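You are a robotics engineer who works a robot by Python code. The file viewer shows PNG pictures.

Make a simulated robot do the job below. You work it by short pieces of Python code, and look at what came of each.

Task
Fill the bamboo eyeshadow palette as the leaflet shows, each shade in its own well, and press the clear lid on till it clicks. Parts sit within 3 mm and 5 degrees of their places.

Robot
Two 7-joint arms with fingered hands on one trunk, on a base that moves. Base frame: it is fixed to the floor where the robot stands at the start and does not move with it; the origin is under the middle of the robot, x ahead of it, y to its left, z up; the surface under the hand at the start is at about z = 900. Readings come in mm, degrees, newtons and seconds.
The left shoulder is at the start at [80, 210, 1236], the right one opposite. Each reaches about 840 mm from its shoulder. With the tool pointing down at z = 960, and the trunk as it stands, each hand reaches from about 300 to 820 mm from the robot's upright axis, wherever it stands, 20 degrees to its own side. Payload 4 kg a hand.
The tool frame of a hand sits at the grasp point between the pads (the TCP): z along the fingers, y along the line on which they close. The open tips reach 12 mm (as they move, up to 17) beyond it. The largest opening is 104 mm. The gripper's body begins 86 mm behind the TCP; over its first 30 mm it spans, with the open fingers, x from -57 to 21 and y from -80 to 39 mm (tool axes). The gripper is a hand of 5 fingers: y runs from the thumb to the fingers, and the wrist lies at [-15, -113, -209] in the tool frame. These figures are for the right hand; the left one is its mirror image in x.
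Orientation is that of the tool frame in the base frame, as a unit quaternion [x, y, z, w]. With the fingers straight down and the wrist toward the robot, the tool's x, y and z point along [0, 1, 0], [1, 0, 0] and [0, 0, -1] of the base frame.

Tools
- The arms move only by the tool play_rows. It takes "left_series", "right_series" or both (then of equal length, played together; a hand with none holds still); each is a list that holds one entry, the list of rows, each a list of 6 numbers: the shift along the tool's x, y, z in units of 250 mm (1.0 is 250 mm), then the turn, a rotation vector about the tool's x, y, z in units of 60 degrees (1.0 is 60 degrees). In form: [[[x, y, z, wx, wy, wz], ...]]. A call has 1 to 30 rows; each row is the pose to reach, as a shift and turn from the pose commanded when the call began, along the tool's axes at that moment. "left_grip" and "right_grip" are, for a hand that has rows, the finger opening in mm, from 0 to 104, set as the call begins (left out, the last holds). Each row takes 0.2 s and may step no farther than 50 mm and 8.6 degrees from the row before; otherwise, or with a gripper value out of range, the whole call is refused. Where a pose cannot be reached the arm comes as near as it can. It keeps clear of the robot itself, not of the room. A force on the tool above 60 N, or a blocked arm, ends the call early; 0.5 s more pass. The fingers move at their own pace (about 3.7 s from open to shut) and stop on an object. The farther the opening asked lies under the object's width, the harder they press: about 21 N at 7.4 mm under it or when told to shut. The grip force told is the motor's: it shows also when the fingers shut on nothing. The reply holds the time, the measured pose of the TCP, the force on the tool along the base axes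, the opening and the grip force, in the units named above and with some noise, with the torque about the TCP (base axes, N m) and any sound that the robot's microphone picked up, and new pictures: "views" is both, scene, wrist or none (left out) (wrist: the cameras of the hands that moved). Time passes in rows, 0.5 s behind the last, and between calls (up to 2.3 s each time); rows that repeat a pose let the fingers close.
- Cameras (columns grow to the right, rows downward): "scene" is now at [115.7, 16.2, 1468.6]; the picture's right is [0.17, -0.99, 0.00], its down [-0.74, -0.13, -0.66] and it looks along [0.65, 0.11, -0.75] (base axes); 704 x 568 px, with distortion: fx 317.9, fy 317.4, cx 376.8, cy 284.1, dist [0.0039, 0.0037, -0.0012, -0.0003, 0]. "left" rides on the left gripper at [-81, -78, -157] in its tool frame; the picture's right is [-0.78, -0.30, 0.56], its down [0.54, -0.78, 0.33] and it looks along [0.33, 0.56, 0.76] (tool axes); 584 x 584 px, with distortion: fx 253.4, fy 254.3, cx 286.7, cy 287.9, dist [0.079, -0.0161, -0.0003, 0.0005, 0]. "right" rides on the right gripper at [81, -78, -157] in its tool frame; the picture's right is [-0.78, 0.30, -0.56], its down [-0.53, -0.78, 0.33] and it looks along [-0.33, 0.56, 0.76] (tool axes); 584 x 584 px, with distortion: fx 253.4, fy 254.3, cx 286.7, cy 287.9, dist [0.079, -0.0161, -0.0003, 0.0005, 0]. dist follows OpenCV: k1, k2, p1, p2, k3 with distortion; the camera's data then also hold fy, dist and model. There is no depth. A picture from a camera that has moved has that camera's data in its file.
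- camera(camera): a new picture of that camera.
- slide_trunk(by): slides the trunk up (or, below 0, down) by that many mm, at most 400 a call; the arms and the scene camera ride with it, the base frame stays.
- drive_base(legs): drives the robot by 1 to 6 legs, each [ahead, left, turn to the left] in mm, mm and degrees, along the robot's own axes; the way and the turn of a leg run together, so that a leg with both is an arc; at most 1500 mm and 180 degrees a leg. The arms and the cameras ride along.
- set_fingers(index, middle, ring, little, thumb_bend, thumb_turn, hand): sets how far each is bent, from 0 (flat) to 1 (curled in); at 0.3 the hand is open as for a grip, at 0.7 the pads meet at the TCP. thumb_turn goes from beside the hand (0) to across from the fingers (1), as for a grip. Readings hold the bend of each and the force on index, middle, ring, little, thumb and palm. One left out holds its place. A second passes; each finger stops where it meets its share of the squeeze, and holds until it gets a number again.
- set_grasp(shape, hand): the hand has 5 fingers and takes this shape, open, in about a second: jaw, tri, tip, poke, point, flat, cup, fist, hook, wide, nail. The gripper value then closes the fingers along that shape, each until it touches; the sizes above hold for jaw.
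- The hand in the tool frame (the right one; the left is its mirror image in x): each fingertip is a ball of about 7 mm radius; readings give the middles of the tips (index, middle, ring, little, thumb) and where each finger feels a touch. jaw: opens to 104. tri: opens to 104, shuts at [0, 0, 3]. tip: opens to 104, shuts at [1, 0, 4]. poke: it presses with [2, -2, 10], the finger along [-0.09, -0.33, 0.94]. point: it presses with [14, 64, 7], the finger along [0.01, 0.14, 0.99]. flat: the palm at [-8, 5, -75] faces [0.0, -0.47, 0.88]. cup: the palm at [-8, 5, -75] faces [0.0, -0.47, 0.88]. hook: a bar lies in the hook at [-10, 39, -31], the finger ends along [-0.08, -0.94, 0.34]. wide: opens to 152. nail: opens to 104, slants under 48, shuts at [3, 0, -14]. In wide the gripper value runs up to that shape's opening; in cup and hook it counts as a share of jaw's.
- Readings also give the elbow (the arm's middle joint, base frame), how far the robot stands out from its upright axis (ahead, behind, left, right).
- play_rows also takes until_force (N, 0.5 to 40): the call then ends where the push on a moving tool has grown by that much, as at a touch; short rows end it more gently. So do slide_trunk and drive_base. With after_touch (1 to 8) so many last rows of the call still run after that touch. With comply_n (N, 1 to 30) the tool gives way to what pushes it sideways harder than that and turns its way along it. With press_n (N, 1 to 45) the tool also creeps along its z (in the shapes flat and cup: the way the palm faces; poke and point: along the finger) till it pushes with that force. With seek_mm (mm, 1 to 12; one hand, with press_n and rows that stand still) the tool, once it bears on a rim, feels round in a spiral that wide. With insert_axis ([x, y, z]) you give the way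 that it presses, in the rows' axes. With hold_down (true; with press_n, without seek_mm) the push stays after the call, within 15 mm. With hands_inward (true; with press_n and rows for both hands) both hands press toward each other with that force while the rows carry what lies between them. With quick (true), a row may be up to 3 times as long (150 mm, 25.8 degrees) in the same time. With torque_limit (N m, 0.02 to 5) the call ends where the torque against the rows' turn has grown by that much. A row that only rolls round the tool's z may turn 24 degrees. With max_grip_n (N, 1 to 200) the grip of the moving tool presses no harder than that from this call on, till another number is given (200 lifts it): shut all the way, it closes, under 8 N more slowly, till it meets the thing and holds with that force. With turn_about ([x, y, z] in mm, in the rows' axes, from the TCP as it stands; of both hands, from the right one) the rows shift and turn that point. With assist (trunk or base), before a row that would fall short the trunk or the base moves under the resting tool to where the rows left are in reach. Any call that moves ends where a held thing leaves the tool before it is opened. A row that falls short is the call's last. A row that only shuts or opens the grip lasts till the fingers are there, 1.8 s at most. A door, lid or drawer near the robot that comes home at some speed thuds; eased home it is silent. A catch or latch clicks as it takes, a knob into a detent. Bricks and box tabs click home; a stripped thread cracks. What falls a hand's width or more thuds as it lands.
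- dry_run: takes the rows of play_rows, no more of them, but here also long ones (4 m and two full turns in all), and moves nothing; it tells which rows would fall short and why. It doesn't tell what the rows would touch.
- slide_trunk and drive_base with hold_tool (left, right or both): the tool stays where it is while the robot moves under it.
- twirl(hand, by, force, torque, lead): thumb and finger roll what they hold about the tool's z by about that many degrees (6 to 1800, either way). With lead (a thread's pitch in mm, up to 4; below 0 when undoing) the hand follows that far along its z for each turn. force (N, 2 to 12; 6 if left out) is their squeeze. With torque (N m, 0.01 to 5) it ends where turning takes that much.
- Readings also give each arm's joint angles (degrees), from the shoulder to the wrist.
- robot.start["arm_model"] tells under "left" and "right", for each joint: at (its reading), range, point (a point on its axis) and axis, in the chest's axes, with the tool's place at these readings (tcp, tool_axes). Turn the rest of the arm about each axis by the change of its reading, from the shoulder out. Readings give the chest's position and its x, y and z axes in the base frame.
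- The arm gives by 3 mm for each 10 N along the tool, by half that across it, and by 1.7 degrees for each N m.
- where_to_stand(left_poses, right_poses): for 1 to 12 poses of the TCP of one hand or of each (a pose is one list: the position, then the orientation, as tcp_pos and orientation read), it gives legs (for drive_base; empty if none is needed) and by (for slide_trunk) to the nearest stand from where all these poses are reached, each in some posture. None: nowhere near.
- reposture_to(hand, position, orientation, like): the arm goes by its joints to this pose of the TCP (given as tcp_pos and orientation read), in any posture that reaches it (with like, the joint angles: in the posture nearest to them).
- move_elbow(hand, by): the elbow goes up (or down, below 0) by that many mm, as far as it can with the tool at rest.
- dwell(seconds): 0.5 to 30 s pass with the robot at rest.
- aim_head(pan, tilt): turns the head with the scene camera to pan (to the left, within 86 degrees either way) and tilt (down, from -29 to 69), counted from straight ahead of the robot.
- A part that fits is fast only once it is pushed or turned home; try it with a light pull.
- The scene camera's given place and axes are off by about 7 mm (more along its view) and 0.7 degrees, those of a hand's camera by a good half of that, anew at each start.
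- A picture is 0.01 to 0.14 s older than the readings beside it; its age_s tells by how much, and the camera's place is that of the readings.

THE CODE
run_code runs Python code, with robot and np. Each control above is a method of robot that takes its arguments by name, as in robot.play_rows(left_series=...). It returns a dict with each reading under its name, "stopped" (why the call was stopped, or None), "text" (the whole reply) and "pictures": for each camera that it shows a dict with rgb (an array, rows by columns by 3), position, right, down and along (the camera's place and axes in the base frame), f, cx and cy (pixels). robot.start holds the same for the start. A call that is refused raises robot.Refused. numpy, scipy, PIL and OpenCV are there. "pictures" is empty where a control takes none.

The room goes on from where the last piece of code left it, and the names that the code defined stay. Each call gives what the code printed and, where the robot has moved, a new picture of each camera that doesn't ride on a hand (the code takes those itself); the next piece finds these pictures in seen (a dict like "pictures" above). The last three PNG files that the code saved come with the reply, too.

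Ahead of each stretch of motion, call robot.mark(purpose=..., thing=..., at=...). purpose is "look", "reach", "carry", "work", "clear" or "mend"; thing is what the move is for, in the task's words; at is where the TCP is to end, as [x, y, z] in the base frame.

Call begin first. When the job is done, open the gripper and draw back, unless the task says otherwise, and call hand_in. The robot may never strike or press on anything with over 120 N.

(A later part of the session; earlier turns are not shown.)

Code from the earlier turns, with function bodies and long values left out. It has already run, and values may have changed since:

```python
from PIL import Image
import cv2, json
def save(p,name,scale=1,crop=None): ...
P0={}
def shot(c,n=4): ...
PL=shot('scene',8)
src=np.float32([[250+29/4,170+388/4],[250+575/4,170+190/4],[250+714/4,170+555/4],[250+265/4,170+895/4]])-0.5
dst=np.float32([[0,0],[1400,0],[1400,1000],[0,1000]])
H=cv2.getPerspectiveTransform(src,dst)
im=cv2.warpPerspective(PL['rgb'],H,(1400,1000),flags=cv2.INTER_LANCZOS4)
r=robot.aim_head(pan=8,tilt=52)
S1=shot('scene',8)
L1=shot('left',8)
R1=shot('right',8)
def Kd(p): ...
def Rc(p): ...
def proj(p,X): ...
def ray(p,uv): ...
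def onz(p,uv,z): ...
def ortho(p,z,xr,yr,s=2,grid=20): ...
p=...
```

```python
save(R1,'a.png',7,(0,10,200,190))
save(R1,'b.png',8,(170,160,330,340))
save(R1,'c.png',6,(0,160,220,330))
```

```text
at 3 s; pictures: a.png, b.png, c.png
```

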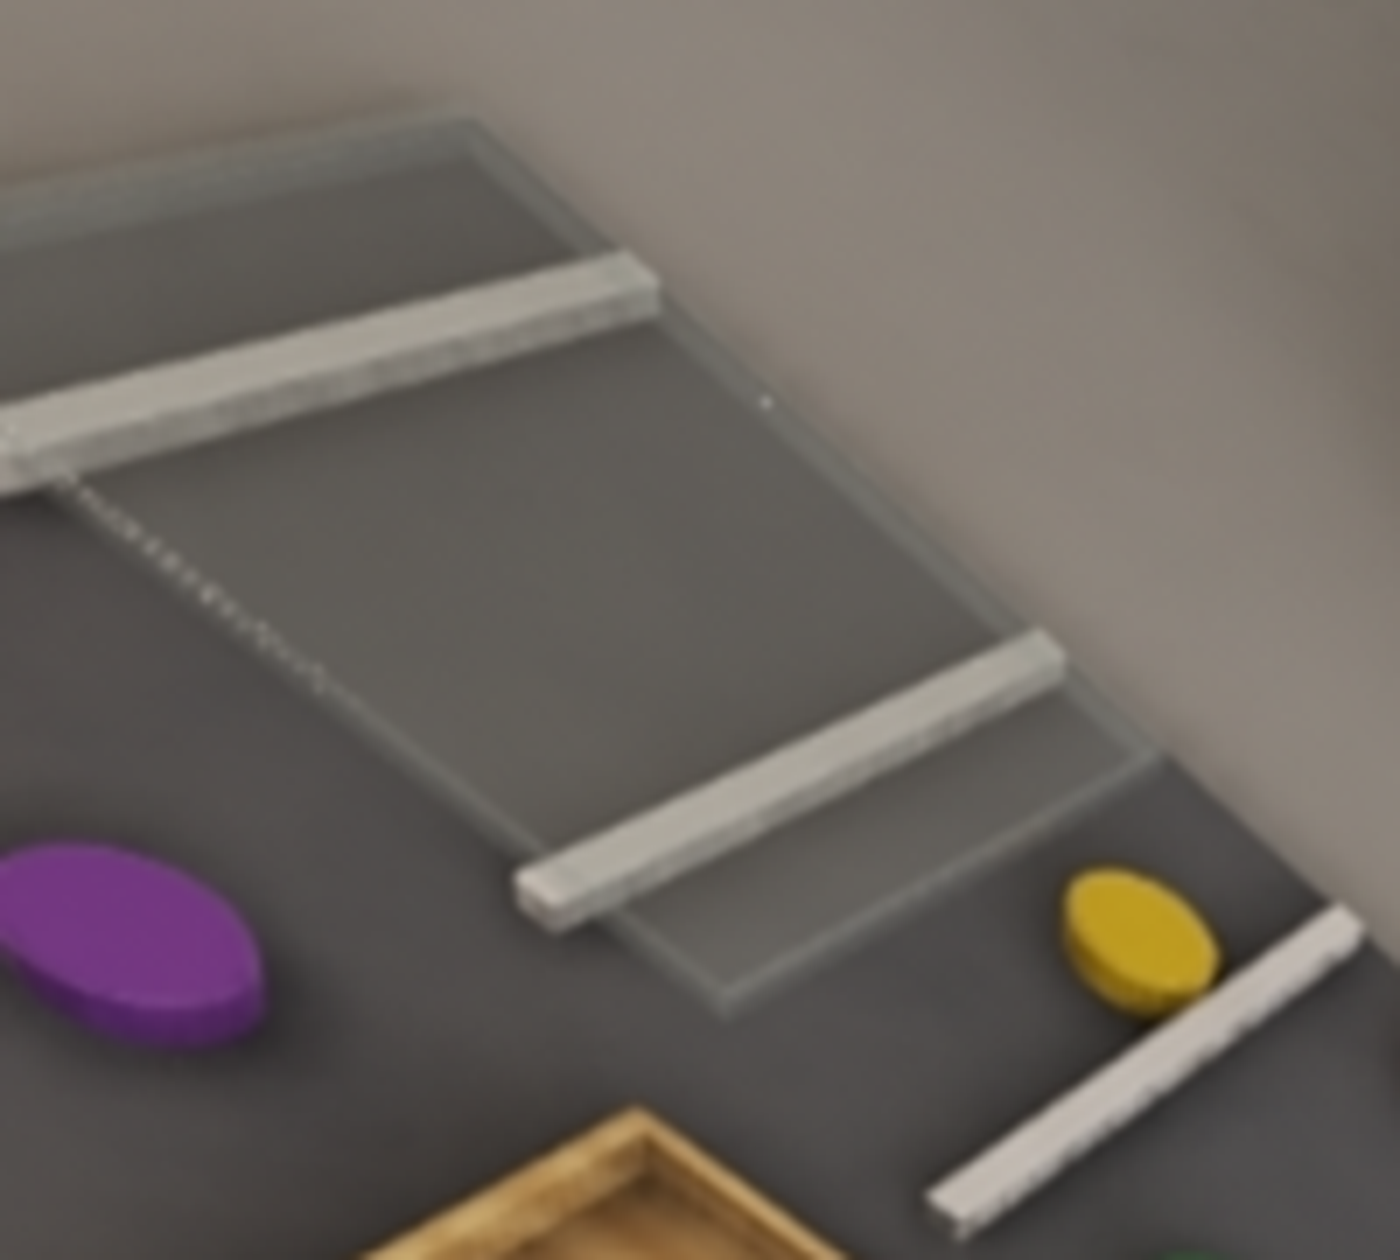

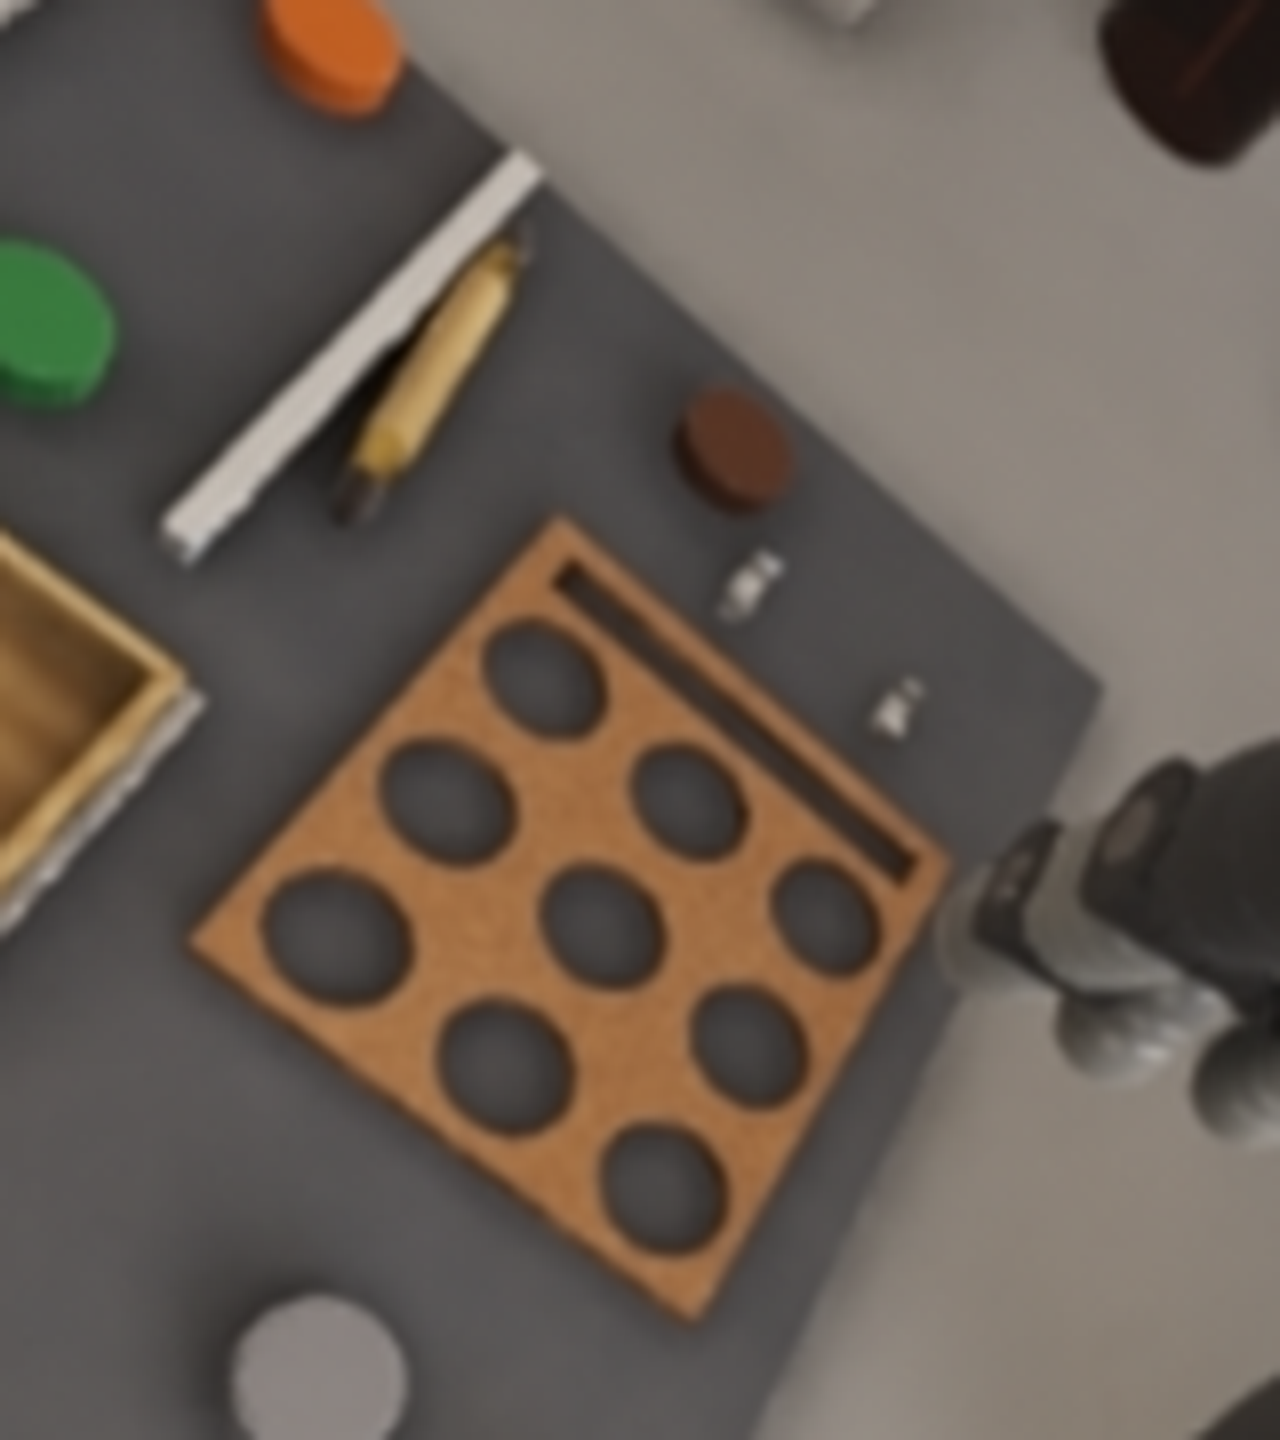

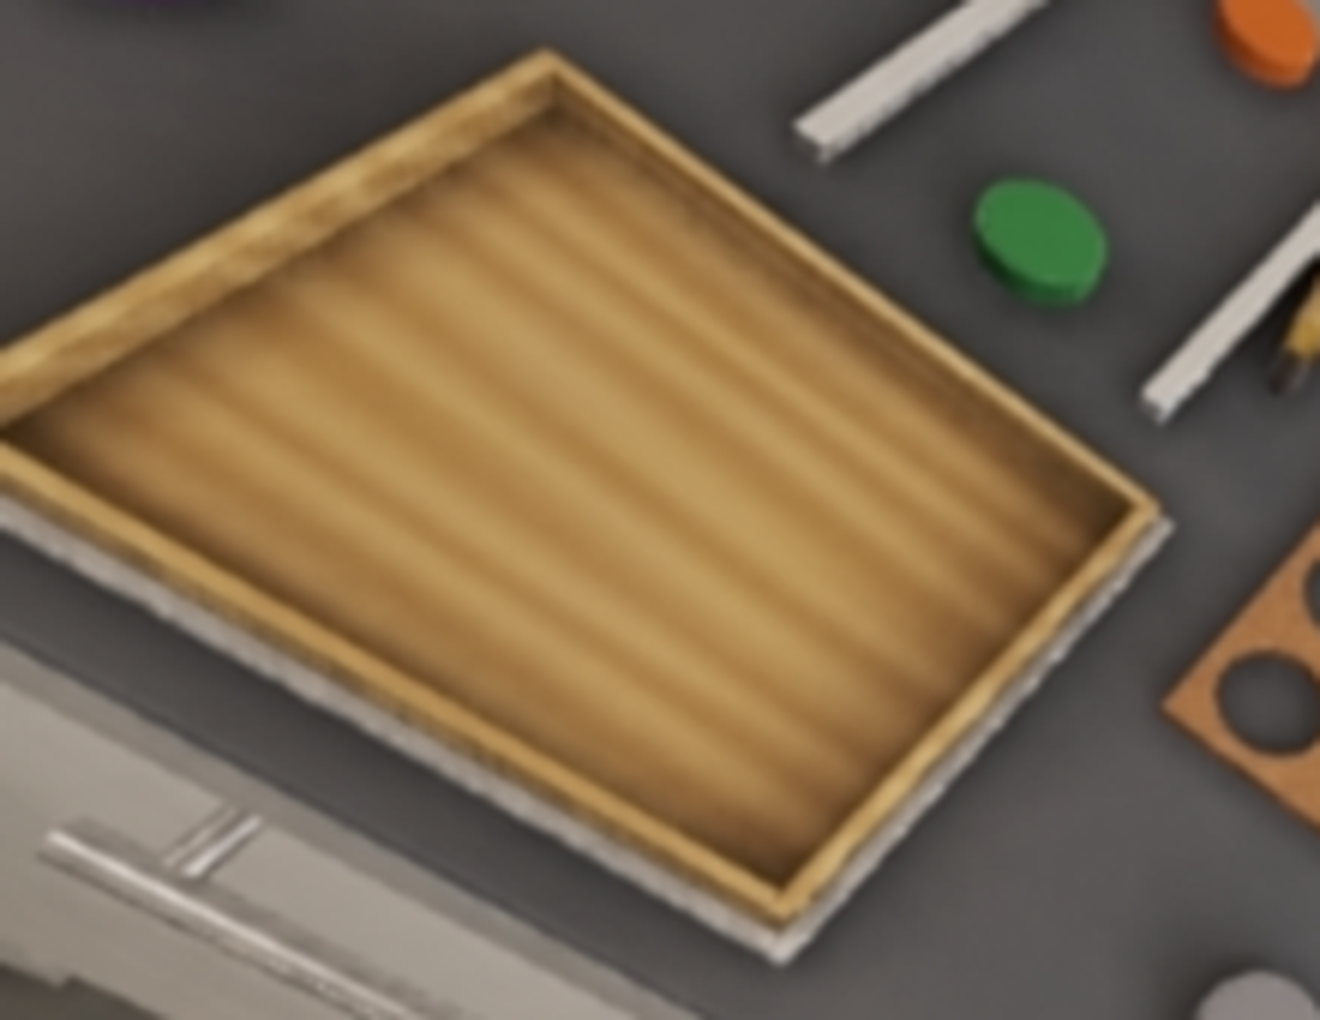

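```python
from scipy.optimize import least_squares
from scipy.spatial.transform import Rotation as Ro, Slerp
from scipy.ndimage import map_coordinates, gaussian_filter1d
def samp(p,X):
    uv=proj(p,X); im=p['rgb'].astype(float)
    ok=(uv[:,0]>1)&(uv[:,1]>1)&(uv[:,0]<im.shape[1]-2)&(uv[:,1]<im.shape[0]-2)
    return np.stack([map_coordinates(im[...,k],[uv[:,1],uv[:,0]],order=1,mode='nearest') for k in range(3)],1),ok
def edgepts(p,P,N,w,sig=0.6,minG=3):
    t=np.arange(-w,w+1e-6,0.1)
    X=P[:,None,:]+N[:,None,:]*t[None,:,None]
    c,ok=samp(p,X.reshape(-1,3)); c=c.reshape(len(P),len(t),3); ok=ok.reshape(len(P),-1).all(1)
    g=np.linalg.norm(gaussian_filter1d(c,sig/0.1,axis=1,order=1),axis=2)*10
    i=g.argmax(1); ok&=(i>2)&(i<len(t)-3)&(g.max(1)>minG)
    return P+N*t[i][:,None],ok,g.max(1)
def fitcirc(p,c,r,z,w=4,it=3,fixr=False,ang=None):
    c=np.array(c[:2],float)
    a=np.linspace(0,2*np.pi,72,endpoint=False) if ang is None else np.radians(ang)
    N=np.c_[np.cos(a),np.sin(a),0*a]
    for k in range(it):
        E,ok,g=edgepts(p,np.r_[c,z]+r*N,N,w)
        if ok.sum()<12: return None
        f=lambda q:np.linalg.norm(E[ok,:2]-q[:2],axis=1)-(r if fixr else q[2])
        s=least_squares(f,np.r_[c,r],loss='cauchy',f_scale=0.4); c=s.x[:2]; r=r if fixr else s.x[2]
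    return c,r,np.median(abs(s.fun)),int((abs(s.fun)<0.8).sum())
def o2w(u,v): return np.array([860-v/2,360-u/2])
init={'S':dict(pink=(52,311),blue=(107,446),purple=(235,396),red=(132,584),green=(572,248),yellow=(430,68),orange=(590,0),brown=(862,40),h00=(836,251),h01=(927,260),h10=(827,341),h11=(918,350),h20=(817,432),h21=(908,441)),
 'L':dict(pink=(70,310),blue=(127,447),purple=(253,396),red=(152,586),green=(590,250),yellow=(448,70),orange=(603,0),brown=(878,40),h00=(847,254),h01=(937,263),h02=(1028,273),h10=(837,344),h11=(927,354),h12=(1018,363),h20=(827,433),h21=(917,443)),
 'R':dict(green=(552,276),yellow=(410,93),orange=(566,18),brown=(845,65),grey=(883,634),cream=(1016,665),h00=(818,277),h01=(909,287),h02=(1000,298),h10=(808,369),h11=(899,379),h12=(990,389),h20=(798,459),h21=(889,470),h22=(980,480))}
V={'S':S1,'L':L1,'R':R1}; camof={'S':'scene','L':'left','R':'right'}
OBS=[]
for k,d in init.items():
    for n,uv in d.items():
        f=fitcirc(V[k],o2w(*uv),16.5 if n[0]=='h' else 17.3,902,w=3)
        print(k,n,np.round(f[0],2),round(f[1],2),round(f[2],2),f[3])
        OBS.append((k,n,proj(V[k],np.r_[f[0],902])[0]))
```

```text
S pink [703.92 333.86] 17.02 0.41 56
S blue [636.47 306.39] 16.79 0.34 62
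S purple [661.97 243.  ] 16.67 0.35 58
S red [567.77 294.39] 17.33 0.29 70
S green [736.2   74.51] 17.17 0.4 59
S yellow [825.77 145.07] 17.2 0.39 56
S orange [860.16  66.22] 19.23 1.13 29
S brown [842.92 -70.48] 16.3 0.75 38
S h00 [735.07 -57.98] 16.94 0.43 55
S h01 [ 730.7  -103.52] 16.78 0.39 56
S h10 [689.68 -53.38] 16.41 0.31 59
S h11 [684.97 -98.71] 16.9 0.31 61
S h20 [644.53 -48.32] 16.83 0.38 54
S h21 [639.87 -93.48] 16.69 0.24 61
L pink [703.49 324.62] 17.56 0.37 57
L blue [635.42 296.47] 17.07 0.38 61
L purple [660.53 233.48] 17.3 0.39 59
L red [566.53 284.46] 17.56 0.31 57
L green [734.48  65.27] 17.2 0.28 64
L yellow [823.83 134.67] 18.47 0.47 43
L orange [863.95  57.81] 16.82 0.36 59
L brown [839.58 -79.7 ] 16.13 0.56 48
L h00 [733.43 -63.6 ] 16.29 0.3 67
L h01 [ 728.59 -108.79] 16.37 0.13 71
L h02 [ 723.56 -153.85] 16.49 0.11 71
L h10 [688.23 -58.58] 16.35 0.11 71
L h11 [ 683.28 -103.78] 16.49 0.15 67
L h12 [ 678.41 -148.95] 16.54 0.11 72
L h20 [643.3  -53.45] 16.49 0.1 72
L h21 [638.25 -98.7 ] 16.48 0.11 72
R green [722.09  84.48] 17.15 0.2 66
R yellow [812.92 155.26] 17.49 0.29 62
R orange [853.49  76.58] 16.98 0.41 54
R brown [827.25 -62.07] 16.28 0.29 68
R grey [543.03 -81.36] 17.26 0.19 70
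R cream [ 526.85 -148.06] 17.41 0.2 67
R h00 [721.52 -48.93] 16.73 0.28 71
R h01 [716.3  -94.47] 16.68 0.25 69
R h02 [ 711.34 -139.76] 16.69 0.25 68
R h10 [676.05 -44.02] 16.77 0.25 72
R h11 [670.84 -89.38] 16.65 0.21 72
R h12 [ 665.71 -134.91] 16.76 0.21 72
R h20 [630.68 -39.07] 16.8 0.2 72
R h21 [625.42 -84.62] 16.74 0.2 72
R h22 [ 620.37 -130.08] 16.7 0.2 70
at 3 s; pictures: none, as the robot has not moved
```

```python
def enh(im,lo=40,hi=170): return np.clip((im.astype(float)-lo)*255/(hi-lo),0,255).astype(np.uint8)
for n,p in (('s',S1),('l',L1),('r',R1)):
    Image.fromarray(enh(ortho(p,902,(660,920),(100,400),4))).save(n+'.png')
```

```text
at 3 s; pictures: s.png, l.png, r.png
```

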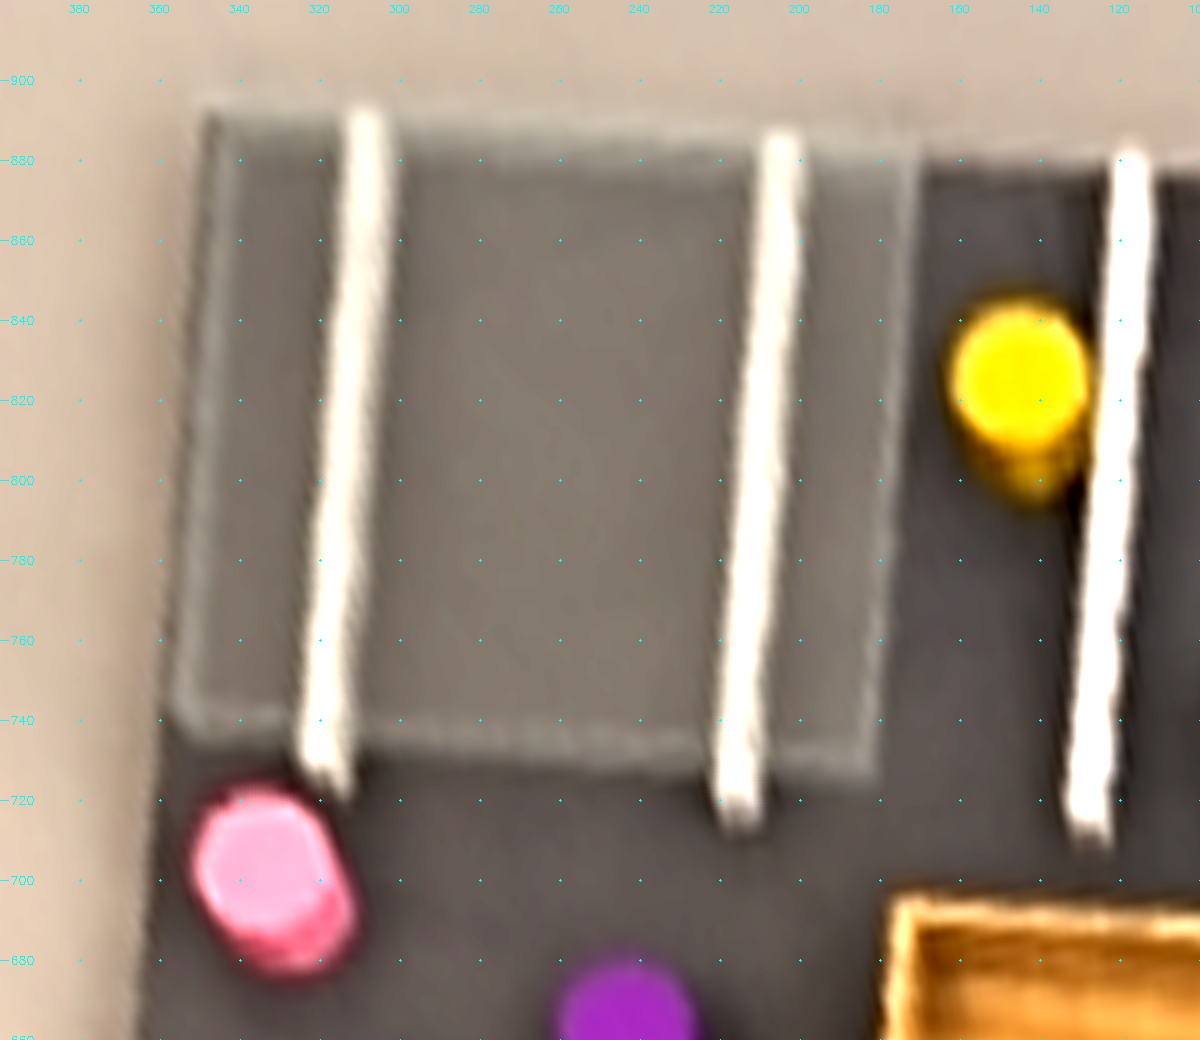

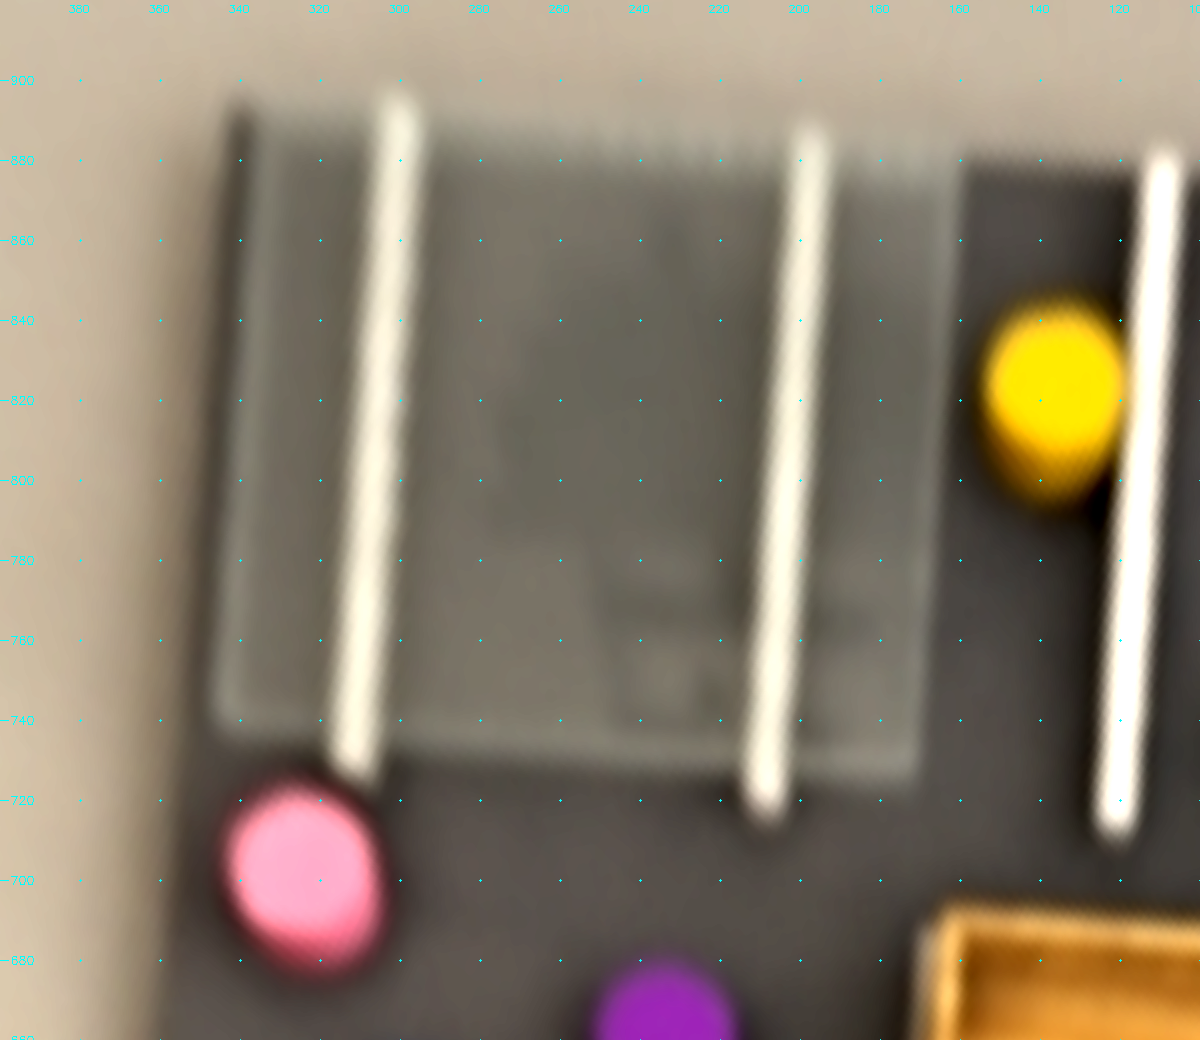

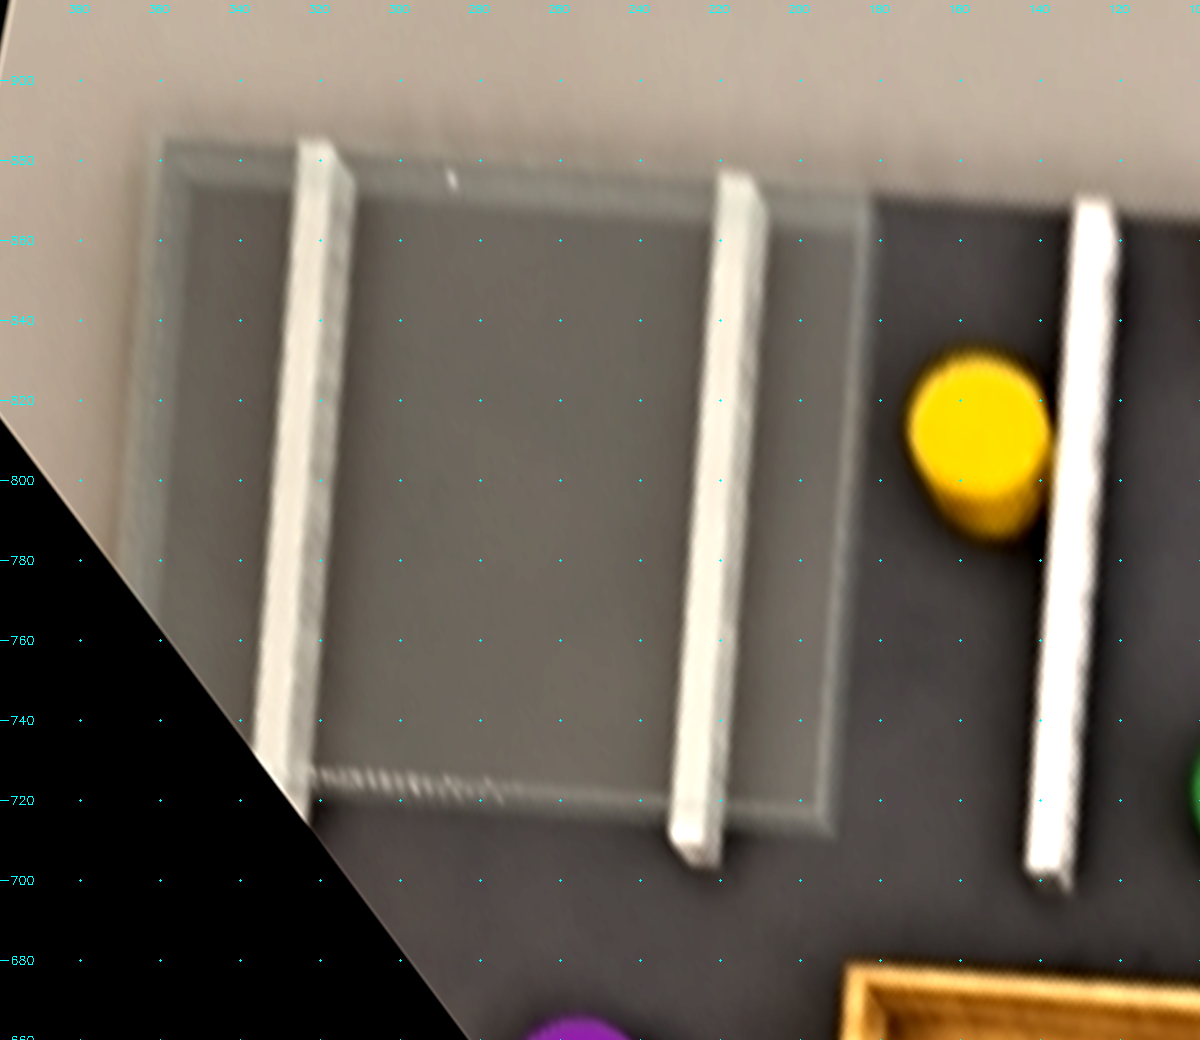

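```python
def addo(k,n,xy,z=902): OBS.append((k,n,proj(V[k],np.r_[xy,z])[0]))
for k,d in {'S':dict(tFL=(368,328),tFR=(707,351),tNR=(688,650),tNL=(348,627)),'L':dict(tFL=(391,334),tFR=(732,359),tNR=(709,659),tNL=(369,635)),'R':dict(tFL=(344,363),tFR=(689,388),tNR=(668,692))}.items():
    for n,uv in d.items(): addo(k,n,o2w(*uv))
for k,d in {'S':dict(r3f=(1132,147),r2f=(782,130),r1f=(365,105),lNR=(877,782)),'L':dict(r3f=(1164,146),r2f=(810,128),r1f=(399,95),lNR=(917,783)),'R':dict(r3f=(1092,197),r2f=(737,173),r1f=(316,140),lNR=(836,838))}.items():
    for n,uv in d.items(): addo(k,n,[920-uv[1]/4,400-uv[0]/4])
addo('L','mFR',o2w(1129,16)); addo('R','mFR',o2w(1104,36)); addo('R','mNR',o2w(1052,769))
OBS=[o for o in OBS if not (o[0]=='S' and o[1] in('orange','brown'))]
CAL={c:np.zeros(6) for c in ('scene','left','right')}
def corr(p,c,d=None):
    d=CAL[c] if d is None else d
    R=Rc(p); q=dict(p); q['position']=p['position']+d[:3]@R
    R2=Ro.from_rotvec(np.radians(d[3:])).as_matrix().T@R
    q['right'],q['down'],q['along']=R2; return q
PANS='cream yellow orange pink red brown green blue purple grey black'.split()
def grp(n):
    if n in PANS: return 'pan'
    if n[0] in 'htrmw': return n[0]
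    return n
def BA(extra=None,verbose=True):
    names=sorted({o[1] for o in OBS}); gs=sorted({grp(n) for n in names}); cams=['scene','left','right']
    x0=np.r_[np.concatenate([CAL[c] for c in cams]),np.full(len(gs),905.),np.concatenate([[onz(V[o[0]],o[2],905)[0][:2] for o in OBS if o[1]==n][0] for n in names])]
    def un(x):
        C={c:x[6*i:6*i+6] for i,c in enumerate(cams)}; Z=dict(zip(gs,x[18:18+len(gs)])); xy=x[18+len(gs):].reshape(-1,2)
        return C,Z,{n:np.r_[xy[i],Z[grp(n)]] for i,n in enumerate(names)}
    byv={}
    for o in OBS: byv.setdefault(o[0],[]).append(o)
    def f(x):
        C,Z,P=un(x); r=[]
        for k,os in byv.items():
            e=(proj(corr(V[k],camof[k],C[camof[k]]),[P[o[1]] for o in os])-np.array([o[2] for o in os])).ravel()/0.25
            r.append(np.sign(e)*np.sqrt(2*(np.sqrt(1+e*e)-1)))
        for c in cams: r.append(C[c]/(np.array([4,4,7,.45,.45,.45])*(1 if c=='scene' else .6)))
        if extra: r.append(extra(C,Z,P))
        return np.concatenate(r)
    s=least_squares(f,x0); C,Z,P=un(s.x)
    sd=np.sqrt(np.diag(np.linalg.pinv(s.jac.T@s.jac)))
    if verbose:
        for i,c in enumerate(cams): print(c,C[c].round(2),sd[6*i:6*i+6].round(2))
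        print({g:(round(z,1),round(sd[18+i],1)) for i,(g,z) in enumerate(Z.items())},'rms',np.sqrt(np.mean(s.fun**2)))
    return C,Z,P
np.set_printoptions(suppress=True,precision=2,linewidth=160)
C,Z,P=BA(); CAL.update(C)
for n in P: print(n,P[n])
d=lambda a,b:np.linalg.norm(P[a]-P[b])
print(d('tFL','tFR'),d('tFR','tNR'),d('h00','h02'),d('h00','h20'))
```

```text
scene [-3.22  1.62 11.83  0.31 -0.08  0.2 ] [2.36 2.51 3.59 0.17 0.19 0.16]
left [ 1.14  2.34 -4.78 -0.17  0.02  0.03] [2.07 1.91 2.69 0.17 0.17 0.17]
right [ 2.58 -2.17  1.89 -0.08  0.12  0.02] [2.02 1.8  3.29 0.18 0.2  0.17]
{'h': (np.float64(928.6), np.float64(6.9)), 'lNR': (np.float64(933.8), np.float64(6.9)), 'm': (np.float64(925.1), np.float64(7.6)), 'pan': (np.float64(934.2), np.float64(6.8)), 'r': (np.float64(930.5), np.float64(7.0)), 't': (np.float64(939.9), np.float64(6.6))} rms 0.42983911915134104
blue [608.47 290.83 934.16]
brown [798.5  -60.1  934.16]
cream [ 520.97 -139.19  934.16]
green [700.99  75.01 934.16]
grey [535.97 -77.62 934.16]
h00 [704.9  -48.63 928.65]
h01 [700.24 -91.29 928.65]
h02 [ 695.48 -133.79  928.65]
h10 [662.28 -44.01 928.65]
h11 [657.5  -86.62 928.65]
h12 [ 652.82 -129.25  928.65]
h20 [619.83 -39.27 928.65]
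h21 [614.98 -81.92 928.65]
h22 [ 610.21 -124.49  928.65]
lNR [690.97 173.49 933.83]
mFR [ 821.03 -184.54  925.05]
mNR [ 475.06 -159.39  925.05]
orange [822.07  67.83 934.16]
pink [671.86 316.9  934.16]
purple [631.94 231.9  934.16]
r1f [855.62 295.47 930.47]
r2f [848.18 197.84 930.47]
r3f [843.21 115.21 930.47]
red [544.2  279.57 934.16]
tFL [657.37 167.94 939.94]
tFR [645.89  11.29 939.94]
tNL [519.24 177.78 939.94]
tNR [507.96  21.22 939.94]
yellow [784.72 140.16 934.16]
157.07090478758263 138.28365338604465 85.6849957344343 85.59055540843096
at 3 s; pictures: none, as the robot has not moved
```

```python
def tri(obs):
    A=np.zeros((3,3)); b=np.zeros(3)
    for k,uv in obs:
        p=corr(V[k],camof[k]); v=ray(p,uv)[0]; M=np.eye(3)-np.outer(v,v); A+=M; b+=M@p['position']
    X=np.linalg.solve(A,b); return X,[np.round(proj(corr(V[k],camof[k]),X)[0]-uv,1) for k,uv in obs]
print('base front L',tri([('S',(361,481)),('L',(532,411)),('R',(10,453))]))
print('base front R',tri([('S',(432,489)),('L',(523,477)),('R',(82,471))]))
print('side table corner',tri([('S',(214,280)),('L',(305,346))]))
print('handle L',tri([('S',(340,323)),('L',(443,294)),('R',(9,301))]))
print('handle R',tri([('L',(575,239)),('R',(145,369))]))
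print('box corner',tri([('S',(391,167)),('L',(339,117)),('R',(233,119))]))
print('box top',tri([('S',(391,130)),('L',(308,54)),('R',(258,60))]))
R0=np.array([[0,1,0],[1,0,0],[0,0,-1.]])
def Ry(psi): return Ro.from_euler('z',psi,degrees=True).as_matrix()@R0
def pose(p,psi): return list(map(float,p))+list(map(float,Ro.from_matrix(Ry(psi)).as_quat()))
r=robot.where_to_stand(right_poses=[pose([660,-87,915],84),pose([585,95,920],-4),pose([825,68,915],10),pose([800,-60,915],0),pose([520,-140,915],0),pose([770,10,915],90),pose([580,30,925],86)],
  left_poses=[pose([775,250,930],-4),pose([585,95,940],-4),pose([545,280,915],0),pose([790,140,915],0)])
print(r['text'])
```

```text
base front L (array([248.97,  96.35, 145.88]), [array([-0.8,  1.2]), array([ 1.8, -0.9]), array([-0.2, -1.7])])
base front R (array([259.47,  48.54, 969.8 ]), [array([-62.7, -80. ]), array([221.3, -84.1]), array([-243.2,  147.3])])
side table corner (array([486.03, 411.93, 935.16]), [array([ 0.2, -0.1]), array([-0.1,  0.2])])
handle L (array([487.3 , 154.39, 818.57]), [array([ 0.2, -0.4]), array([0.1, 0.6]), array([ 0.2, -0.1])])
handle R (array([473.64, -38.07, 814.07]), [array([-0.9, -0.3]), array([-0.1,  0.7])])
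box corner (array([1010.31,   96.26,  905.63]), [array([-0.2, -1.3]), array([0.3, 0.8]), array([0., 1.])])
box top (array([ 990.66,   98.54, 1049.38]), [array([-0., -9.]), array([ 8.6, 11.6]), array([ 0.3, -4.2])])
legs: [[225.0, -75.0, 0.0], [0.0, 0.0, 15.0]]
by: 100.0
at 3 s; pictures: scene
```

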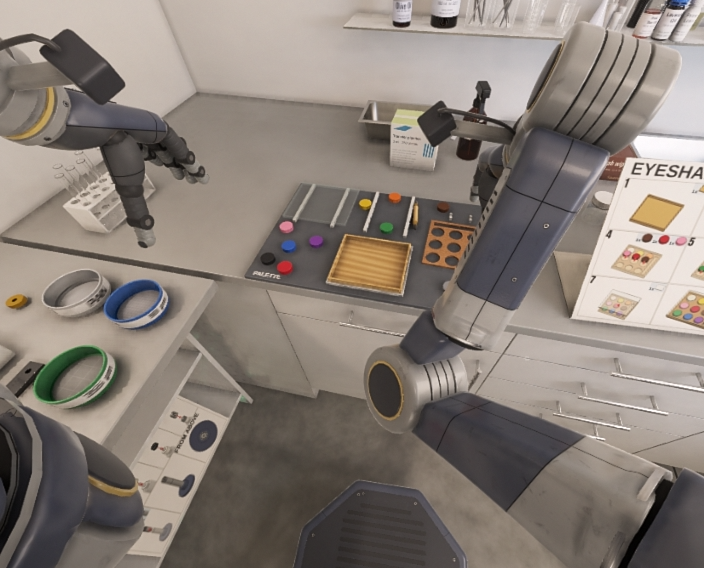

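```python
AM=robot.start['arm_model']
def rotm(a,t):
    K=np.array([[0,-a[2],a[1]],[a[2],0,-a[0]],[-a[1],a[0],0]]); return np.eye(3)+np.sin(t)*K+(1-np.cos(t))*K@K
AMn={h:dict(at=np.array(m['at']),rng=np.array(m['range']),pt=np.array(m['point']),ax=np.array(m['axis'])/np.linalg.norm(m['axis'],axis=1)[:,None],tcp=np.array(m['tcp']),T=np.array(m['tool_axes']).T) for h,m in AM.items()}
def fk(h,q):
    m=AMn[h]; R=np.eye(3); t=np.zeros(3); pts=[]; axs=[]
    for i in range(7):
        pts.append(R@m['pt'][i]+t); axs.append(R@m['ax'][i])
        Ri=rotm(m['ax'][i],np.radians(q[i]-m['at'][i])); t=R@(m['pt'][i]-Ri@m['pt'][i])+t; R=R@Ri
    return R@m['tcp']+t,R@m['T'],np.array(pts),np.array(axs)
def ik(h,p,R,q0,n=120,center=0.05):
    m=AMn[h]; q=np.array(q0,float); lo,hi=m['rng'].T
    for it in range(n):
        pp,RR,pts,axs=fk(h,q)
        e=np.r_[(p-pp)/200,Ro.from_matrix(R@RR.T).as_rotvec()]
        J=np.r_[np.cross(axs,pp-pts).T/200,axs.T]
        Jp=J.T@np.linalg.inv(J@J.T+0.003*np.eye(6))
        g=np.exp(-(q-lo)/10)-np.exp(-(hi-q)/10)
        dq=Jp@e+(np.eye(7)-np.linalg.pinv(J)@J)@g*center*(it<n-10)*4
        dq*=min(1,0.25/(abs(dq).max()+1e-9)); q=np.clip(q+np.degrees(dq),lo,hi)
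    return q,np.linalg.norm(e)*200,min((q-lo).min(),(hi-q).min()),pts[3]
tests=[('right',[660,-87,920],84),('right',[660,-87,920],39),('right',[585,95,925],-4),('right',[585,95,925],-49),('right',[585,95,1000],-4),('right',[835,68,920],25),('right',[810,-60,920],20),('right',[520,-140,920],30),('right',[630,150,925],30),('right',[775,10,920],93),('right',[580,30,925],86),
 ('left',[780,250,935],-4),('left',[585,95,945],-4),('left',[585,95,1000],-4),('left',[545,280,920],-30),('left',[795,140,920],-4),('left',[540,60,925],-30)]
for st in [(150,0,0),(170,0,80),(130,0,-50)]:
    print(st)
    for h,p,psi in tests:
        ch=np.array([3+st[0],2+st[1],1235+st[2]])
        q,e,mg,el=ik(h,np.array(p)-ch,Ry(psi),AMn[h]['at'])
        print(' ',h,p,psi,q.round(0),round(e,1),round(mg),(el+ch).round(0))
```

```text
(150, 0, 0)
  right [660, -87, 920] 84 [   2.   38.   -4.   77.   41. -104.  -68.] 0.0 11 [ 399. -216.  986.]
  right [660, -87, 920] 39 [-46.  36.  55.  97.  -2. -93. -49.] 0.0 22 [334. -78. 985.]
  right [585, 95, 925] -4 [-74.  34.  32.  90. -43. -89.  35.] 0.0 26 [262. -60. 976.]
  right [585, 95, 925] -49 [-85.  58.  61.  67. -85. -91.  75.] 0.0 22 [ 237.   40. 1068.]
  right [585, 95, 1000] -4 [-81.  48.  43.  93. -55. -92.  23.] 0.0 23 [ 251.    2. 1022.]
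  right [835, 68, 920] 25 [-34.  65.  38.  34. -26. -57. -14.] 0.0 32 [ 445.  -52. 1096.]
  right [810, -60, 920] 20 [-33.  55.  45.  60. -20. -69. -28.] 0.0 46 [ 422.  -69. 1051.]
  right [520, -140, 920] 30 [-67.  -6.  64. 128.  20. -91. -19.] 0.0 19 [ 200. -237.  937.]
  right [630, 150, 925] 30 [-65.  41.  34.  80. -22. -76.  -2.] 0.0 39 [298. -38. 998.]
  right [775, 10, 920] 93 [-17.  72.  38.  19.   1. -86. -90.] 0.0 17 [ 496. -118. 1128.]
  right [580, 30, 925] 86 [ -28.   30.   11.   91.   30. -104.  -57.] 0.0 11 [ 346. -145.  965.]
  left [780, 250, 935] -4 [ 44.  60. -69.  75.  43. -65.  21.] 0.0 50 [ 404.  402. 1082.]
  left [585, 95, 945] -4 [ 43.  66. -97. 119.  31. -84.  73.] 0.0 28 [ 420.  412. 1118.]
  left [585, 95, 1000] -4 [ 40.  82. -93. 121.  46. -84.  78.] 0.0 26 [ 445.  417. 1198.]
  left [545, 280, 920] -30 [ 80.  16. -54. 116.  42. -97. -38.] 0.0 18 [227. 283. 944.]
  left [795, 140, 920] -4 [ 29.  63. -73.  70.  38. -64.  36.] 0.0 51 [ 453.  353. 1093.]
  left [540, 60, 925] -30 [ 51.  50. -98. 122.  29. -76.  39.] 0.0 25 [ 361.  403. 1046.]
(170, 0, 80)
  right [660, -87, 920] 84 [ -20.   31.   29.   75.   23. -101.  -85.] 0.0 14 [ 378. -152. 1049.]
  right [660, -87, 920] 39 [-51.  22.  56.  94.   8. -80. -46.] 0.0 35 [ 301. -122. 1032.]
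  right [585, 95, 925] -4 [-70.  22.  23.  86. -37. -82.  49.] 0.0 33 [ 276. -116. 1030.]
  right [585, 95, 925] -49 [-83.  44.  50.  63. -70. -93.  86.] 0.0 22 [ 261.   -8. 1092.]
  right [585, 95, 1000] -4 [-75.  30.  29.  93. -42. -91.  38.] 0.0 24 [ 276.  -75. 1048.]
  right [835, 68, 920] 25 [-35.  58.  40.  32. -25. -48. -14.] 0.0 30 [ 445.  -59. 1143.]
  right [810, -60, 920] 20 [-35.  46.  47.  59. -15. -60. -28.] 0.0 55 [ 411.  -81. 1096.]
  right [520, -140, 920] 30 [-57. -26.  42. 122.  23. -65.  -9.] 0.0 25 [ 162. -322. 1051.]
  right [630, 150, 925] 30 [-66.  31.  32.  76. -19. -66.   5.] 0.0 41 [ 298.  -77. 1049.]
  right [775, 10, 920] 93 [-17.  64.  38.  18.   3. -79. -95.] 0.0 16 [ 499. -121. 1171.]
  right [580, 30, 925] 86 [-49.  22.  38.  88.  22. -95. -70.] 0.0 20 [ 307. -126. 1032.]
  left [780, 250, 935] -4 [ 47.  50. -73.  74.  36. -57.  19.] 0.0 58 [ 392.  390. 1120.]
  left [585, 95, 945] -4 [  54.   42. -106.  115.    9.  -79.   60.] 0.0 32 [ 354.  388. 1096.]
  left [585, 95, 1000] -4 [  46.   58. -101.  120.   22.  -85.   71.] 0.0 27 [ 415.  409. 1161.]
  left [545, 280, 920] -30 [  89.   79. -128.  110.   60.  -23.    6.] 0.0 18 [ 241.  507. 1271.]
  left [795, 140, 920] -4 [ 30.  53. -77.  68.  30. -56.  38.] 0.0 59 [ 445.  347. 1132.]
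  left [540, 60, 925] -30 [  64.   40. -116.  117.   14.  -64.   36.] 0.0 30 [ 320.  398. 1091.]
(130, 0, -50)
  right [660, -87, 920] 84 [  10.   47.  -19.   74.   52. -103.  -60.] 0.0 12 [ 414. -254.  969.]
  right [660, -87, 920] 39 [-47.  52.  62.  95. -16. -97. -58.] 0.0 18 [354. -30. 992.]
  right [585, 95, 925] -4 [-76.  45.  40.  89. -50. -89.  26.] 0.0 26 [246. -12. 961.]
  right [585, 95, 925] -49 [-83.  67.  65.  66. -94. -90.  70.] 0.0 24 [ 227.   64. 1063.]
  right [585, 95, 1000] -4 [-81.  61.  49.  90. -64. -90.  15.] 0.0 25 [ 236.   44. 1026.]
  right [835, 68, 920] 25 [-30.  73.  37.  27. -28. -59. -12.] 0.0 25 [ 448.  -56. 1083.]
  right [810, -60, 920] 20 [-30.  62.  44.  56. -23. -72. -27.] 0.0 43 [ 427.  -67. 1033.]
  right [520, -140, 920] 30 [ -57.   23.   64.  128.    3. -109.  -39.] 0.0 6 [ 256. -108.  906.]
  right [630, 150, 925] 30 [-64.  50.  37.  78. -26. -81.  -7.] 0.0 34 [297.  -8. 980.]
  right [775, 10, 920] 93 [-12.  83.  38.   4.  -1. -83. -87.] 0.0 2 [ 497. -138. 1132.]
  right [580, 30, 925] 86 [  -8.   39.  -15.   89.   44. -103.  -45.] 0.0 12 [ 383. -190.  940.]
  left [780, 250, 935] -4 [ 40.  68. -66.  71.  48. -68.  20.] 0.0 47 [ 408.  401. 1065.]
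  left [585, 95, 945] -4 [ 40.  79. -91. 117.  45. -83.  74.] 0.0 30 [ 425.  414. 1132.]
  left [585, 95, 1000] -4 [ 39.  90. -84. 117.  57. -85.  74.] 0.0 30 [ 431.  415. 1184.]
  left [545, 280, 920] -30 [ 84.  42. -69. 115.  60. -87. -17.] 0.0 23 [214. 406. 958.]
  left [795, 140, 920] -4 [ 26.  69. -70.  67.  43. -67.  34.] 0.0 48 [ 453.  349. 1074.]
  left [540, 60, 925] -30 [ 44.  64. -89. 122.  42. -77.  44.] 0.0 25 [ 389.  413. 1054.]
at 3 s; pictures: none, as the robot has not moved
```

```python
robot.mark(purpose="reach",thing="cork insert",at=[660,-84,1150])
r=robot.drive_base(legs=[[175,0,0]])
print(r['text'])
ST=r
def snap(key,c,n=6):
    V[key]=shot(c,n); camof[key]=c; return corr(V[key],c)
def cv_(key): return corr(V[key],camof[key])
for k,c in (('S2','scene'),('L2','left'),('R2','right')):
    p=snap(k,c); Image.fromarray(ortho(p,928,(440,880),(-240,400),2)).save(k+'.png')
```

```text
time: 5.6
left_tcp_pos: [573.5, 298.2, 1210.9]
left_orientation: [0.707, 0.707, -0.001, 0.0]
left_contact_force: [1.0, 1.2, -0.3]
left_moment: [-0.03, -0.02, -0.01]
left_width: 103.7
left_finger_force: 0.1
left_shape: jaw
left_bend: [0.3, 0.3, 0.3, 0.3, 0.3, 0.97]
left_finger forces: [0.1, 0.1, 0.0, 0.0, 0.1, 0.0]
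left_fingertips: [[-5.5, 58.0, 2.9], [11.0, 59.4, 4.3], [27.2, 60.0, 0.4], [42.8, 56.4, -18.7], [-0.2, -59.2, 2.7]]
left_joint angles: [65.5, 84.7, -34.6, 114.8, 80.0, -115.4, 36.0]
left_elbow: [370.9, 484.4, 1192.6]
right_tcp_pos: [664.1, -85.3, 1149.6]
right_orientation: [0.707, 0.707, -0.002, -0.001]
right_contact_force: [0.7, 0.1, -0.8]
right_moment: [0.01, 0.03, 0.01]
right_width: 103.9
right_finger_force: 0.0
right_shape: jaw
right_bend: [0.3, 0.3, 0.3, 0.3, 0.3, 0.97]
right_finger forces: [0.1, 0.1, 0.1, 0.0, 0.1, 0.0]
right_fingertips: [[5.9, 58.6, 2.9], [-10.8, 59.2, 4.3], [-28.0, 59.3, -0.3], [-43.6, 57.4, -19.2], [0.1, -59.4, 2.5]]
right_joint angles: [-46.5, 65.8, 30.8, 105.0, -47.1, -115.5, -17.1]
right_elbow: [434.8, -11.0, 1097.2]
trunk travel left (down, up): [-611.0, 229.0]
robot x, y, heading: [179.3, -0.5, 0.4]
stands out: [562.0, 270.0, 562.0, 300.0]
chest position: [181.2, 1.8, 1236.7]
chest axes: [[1.0, 0.0001, -0.0026], [-0.0001, 1.0, -0.0014], [0.0026, 0.0014, 1.0]]
head pan, tilt: [7.9, 52.1]
at 6 s; pictures: scene, S2.png, L2.png, R2.png
```

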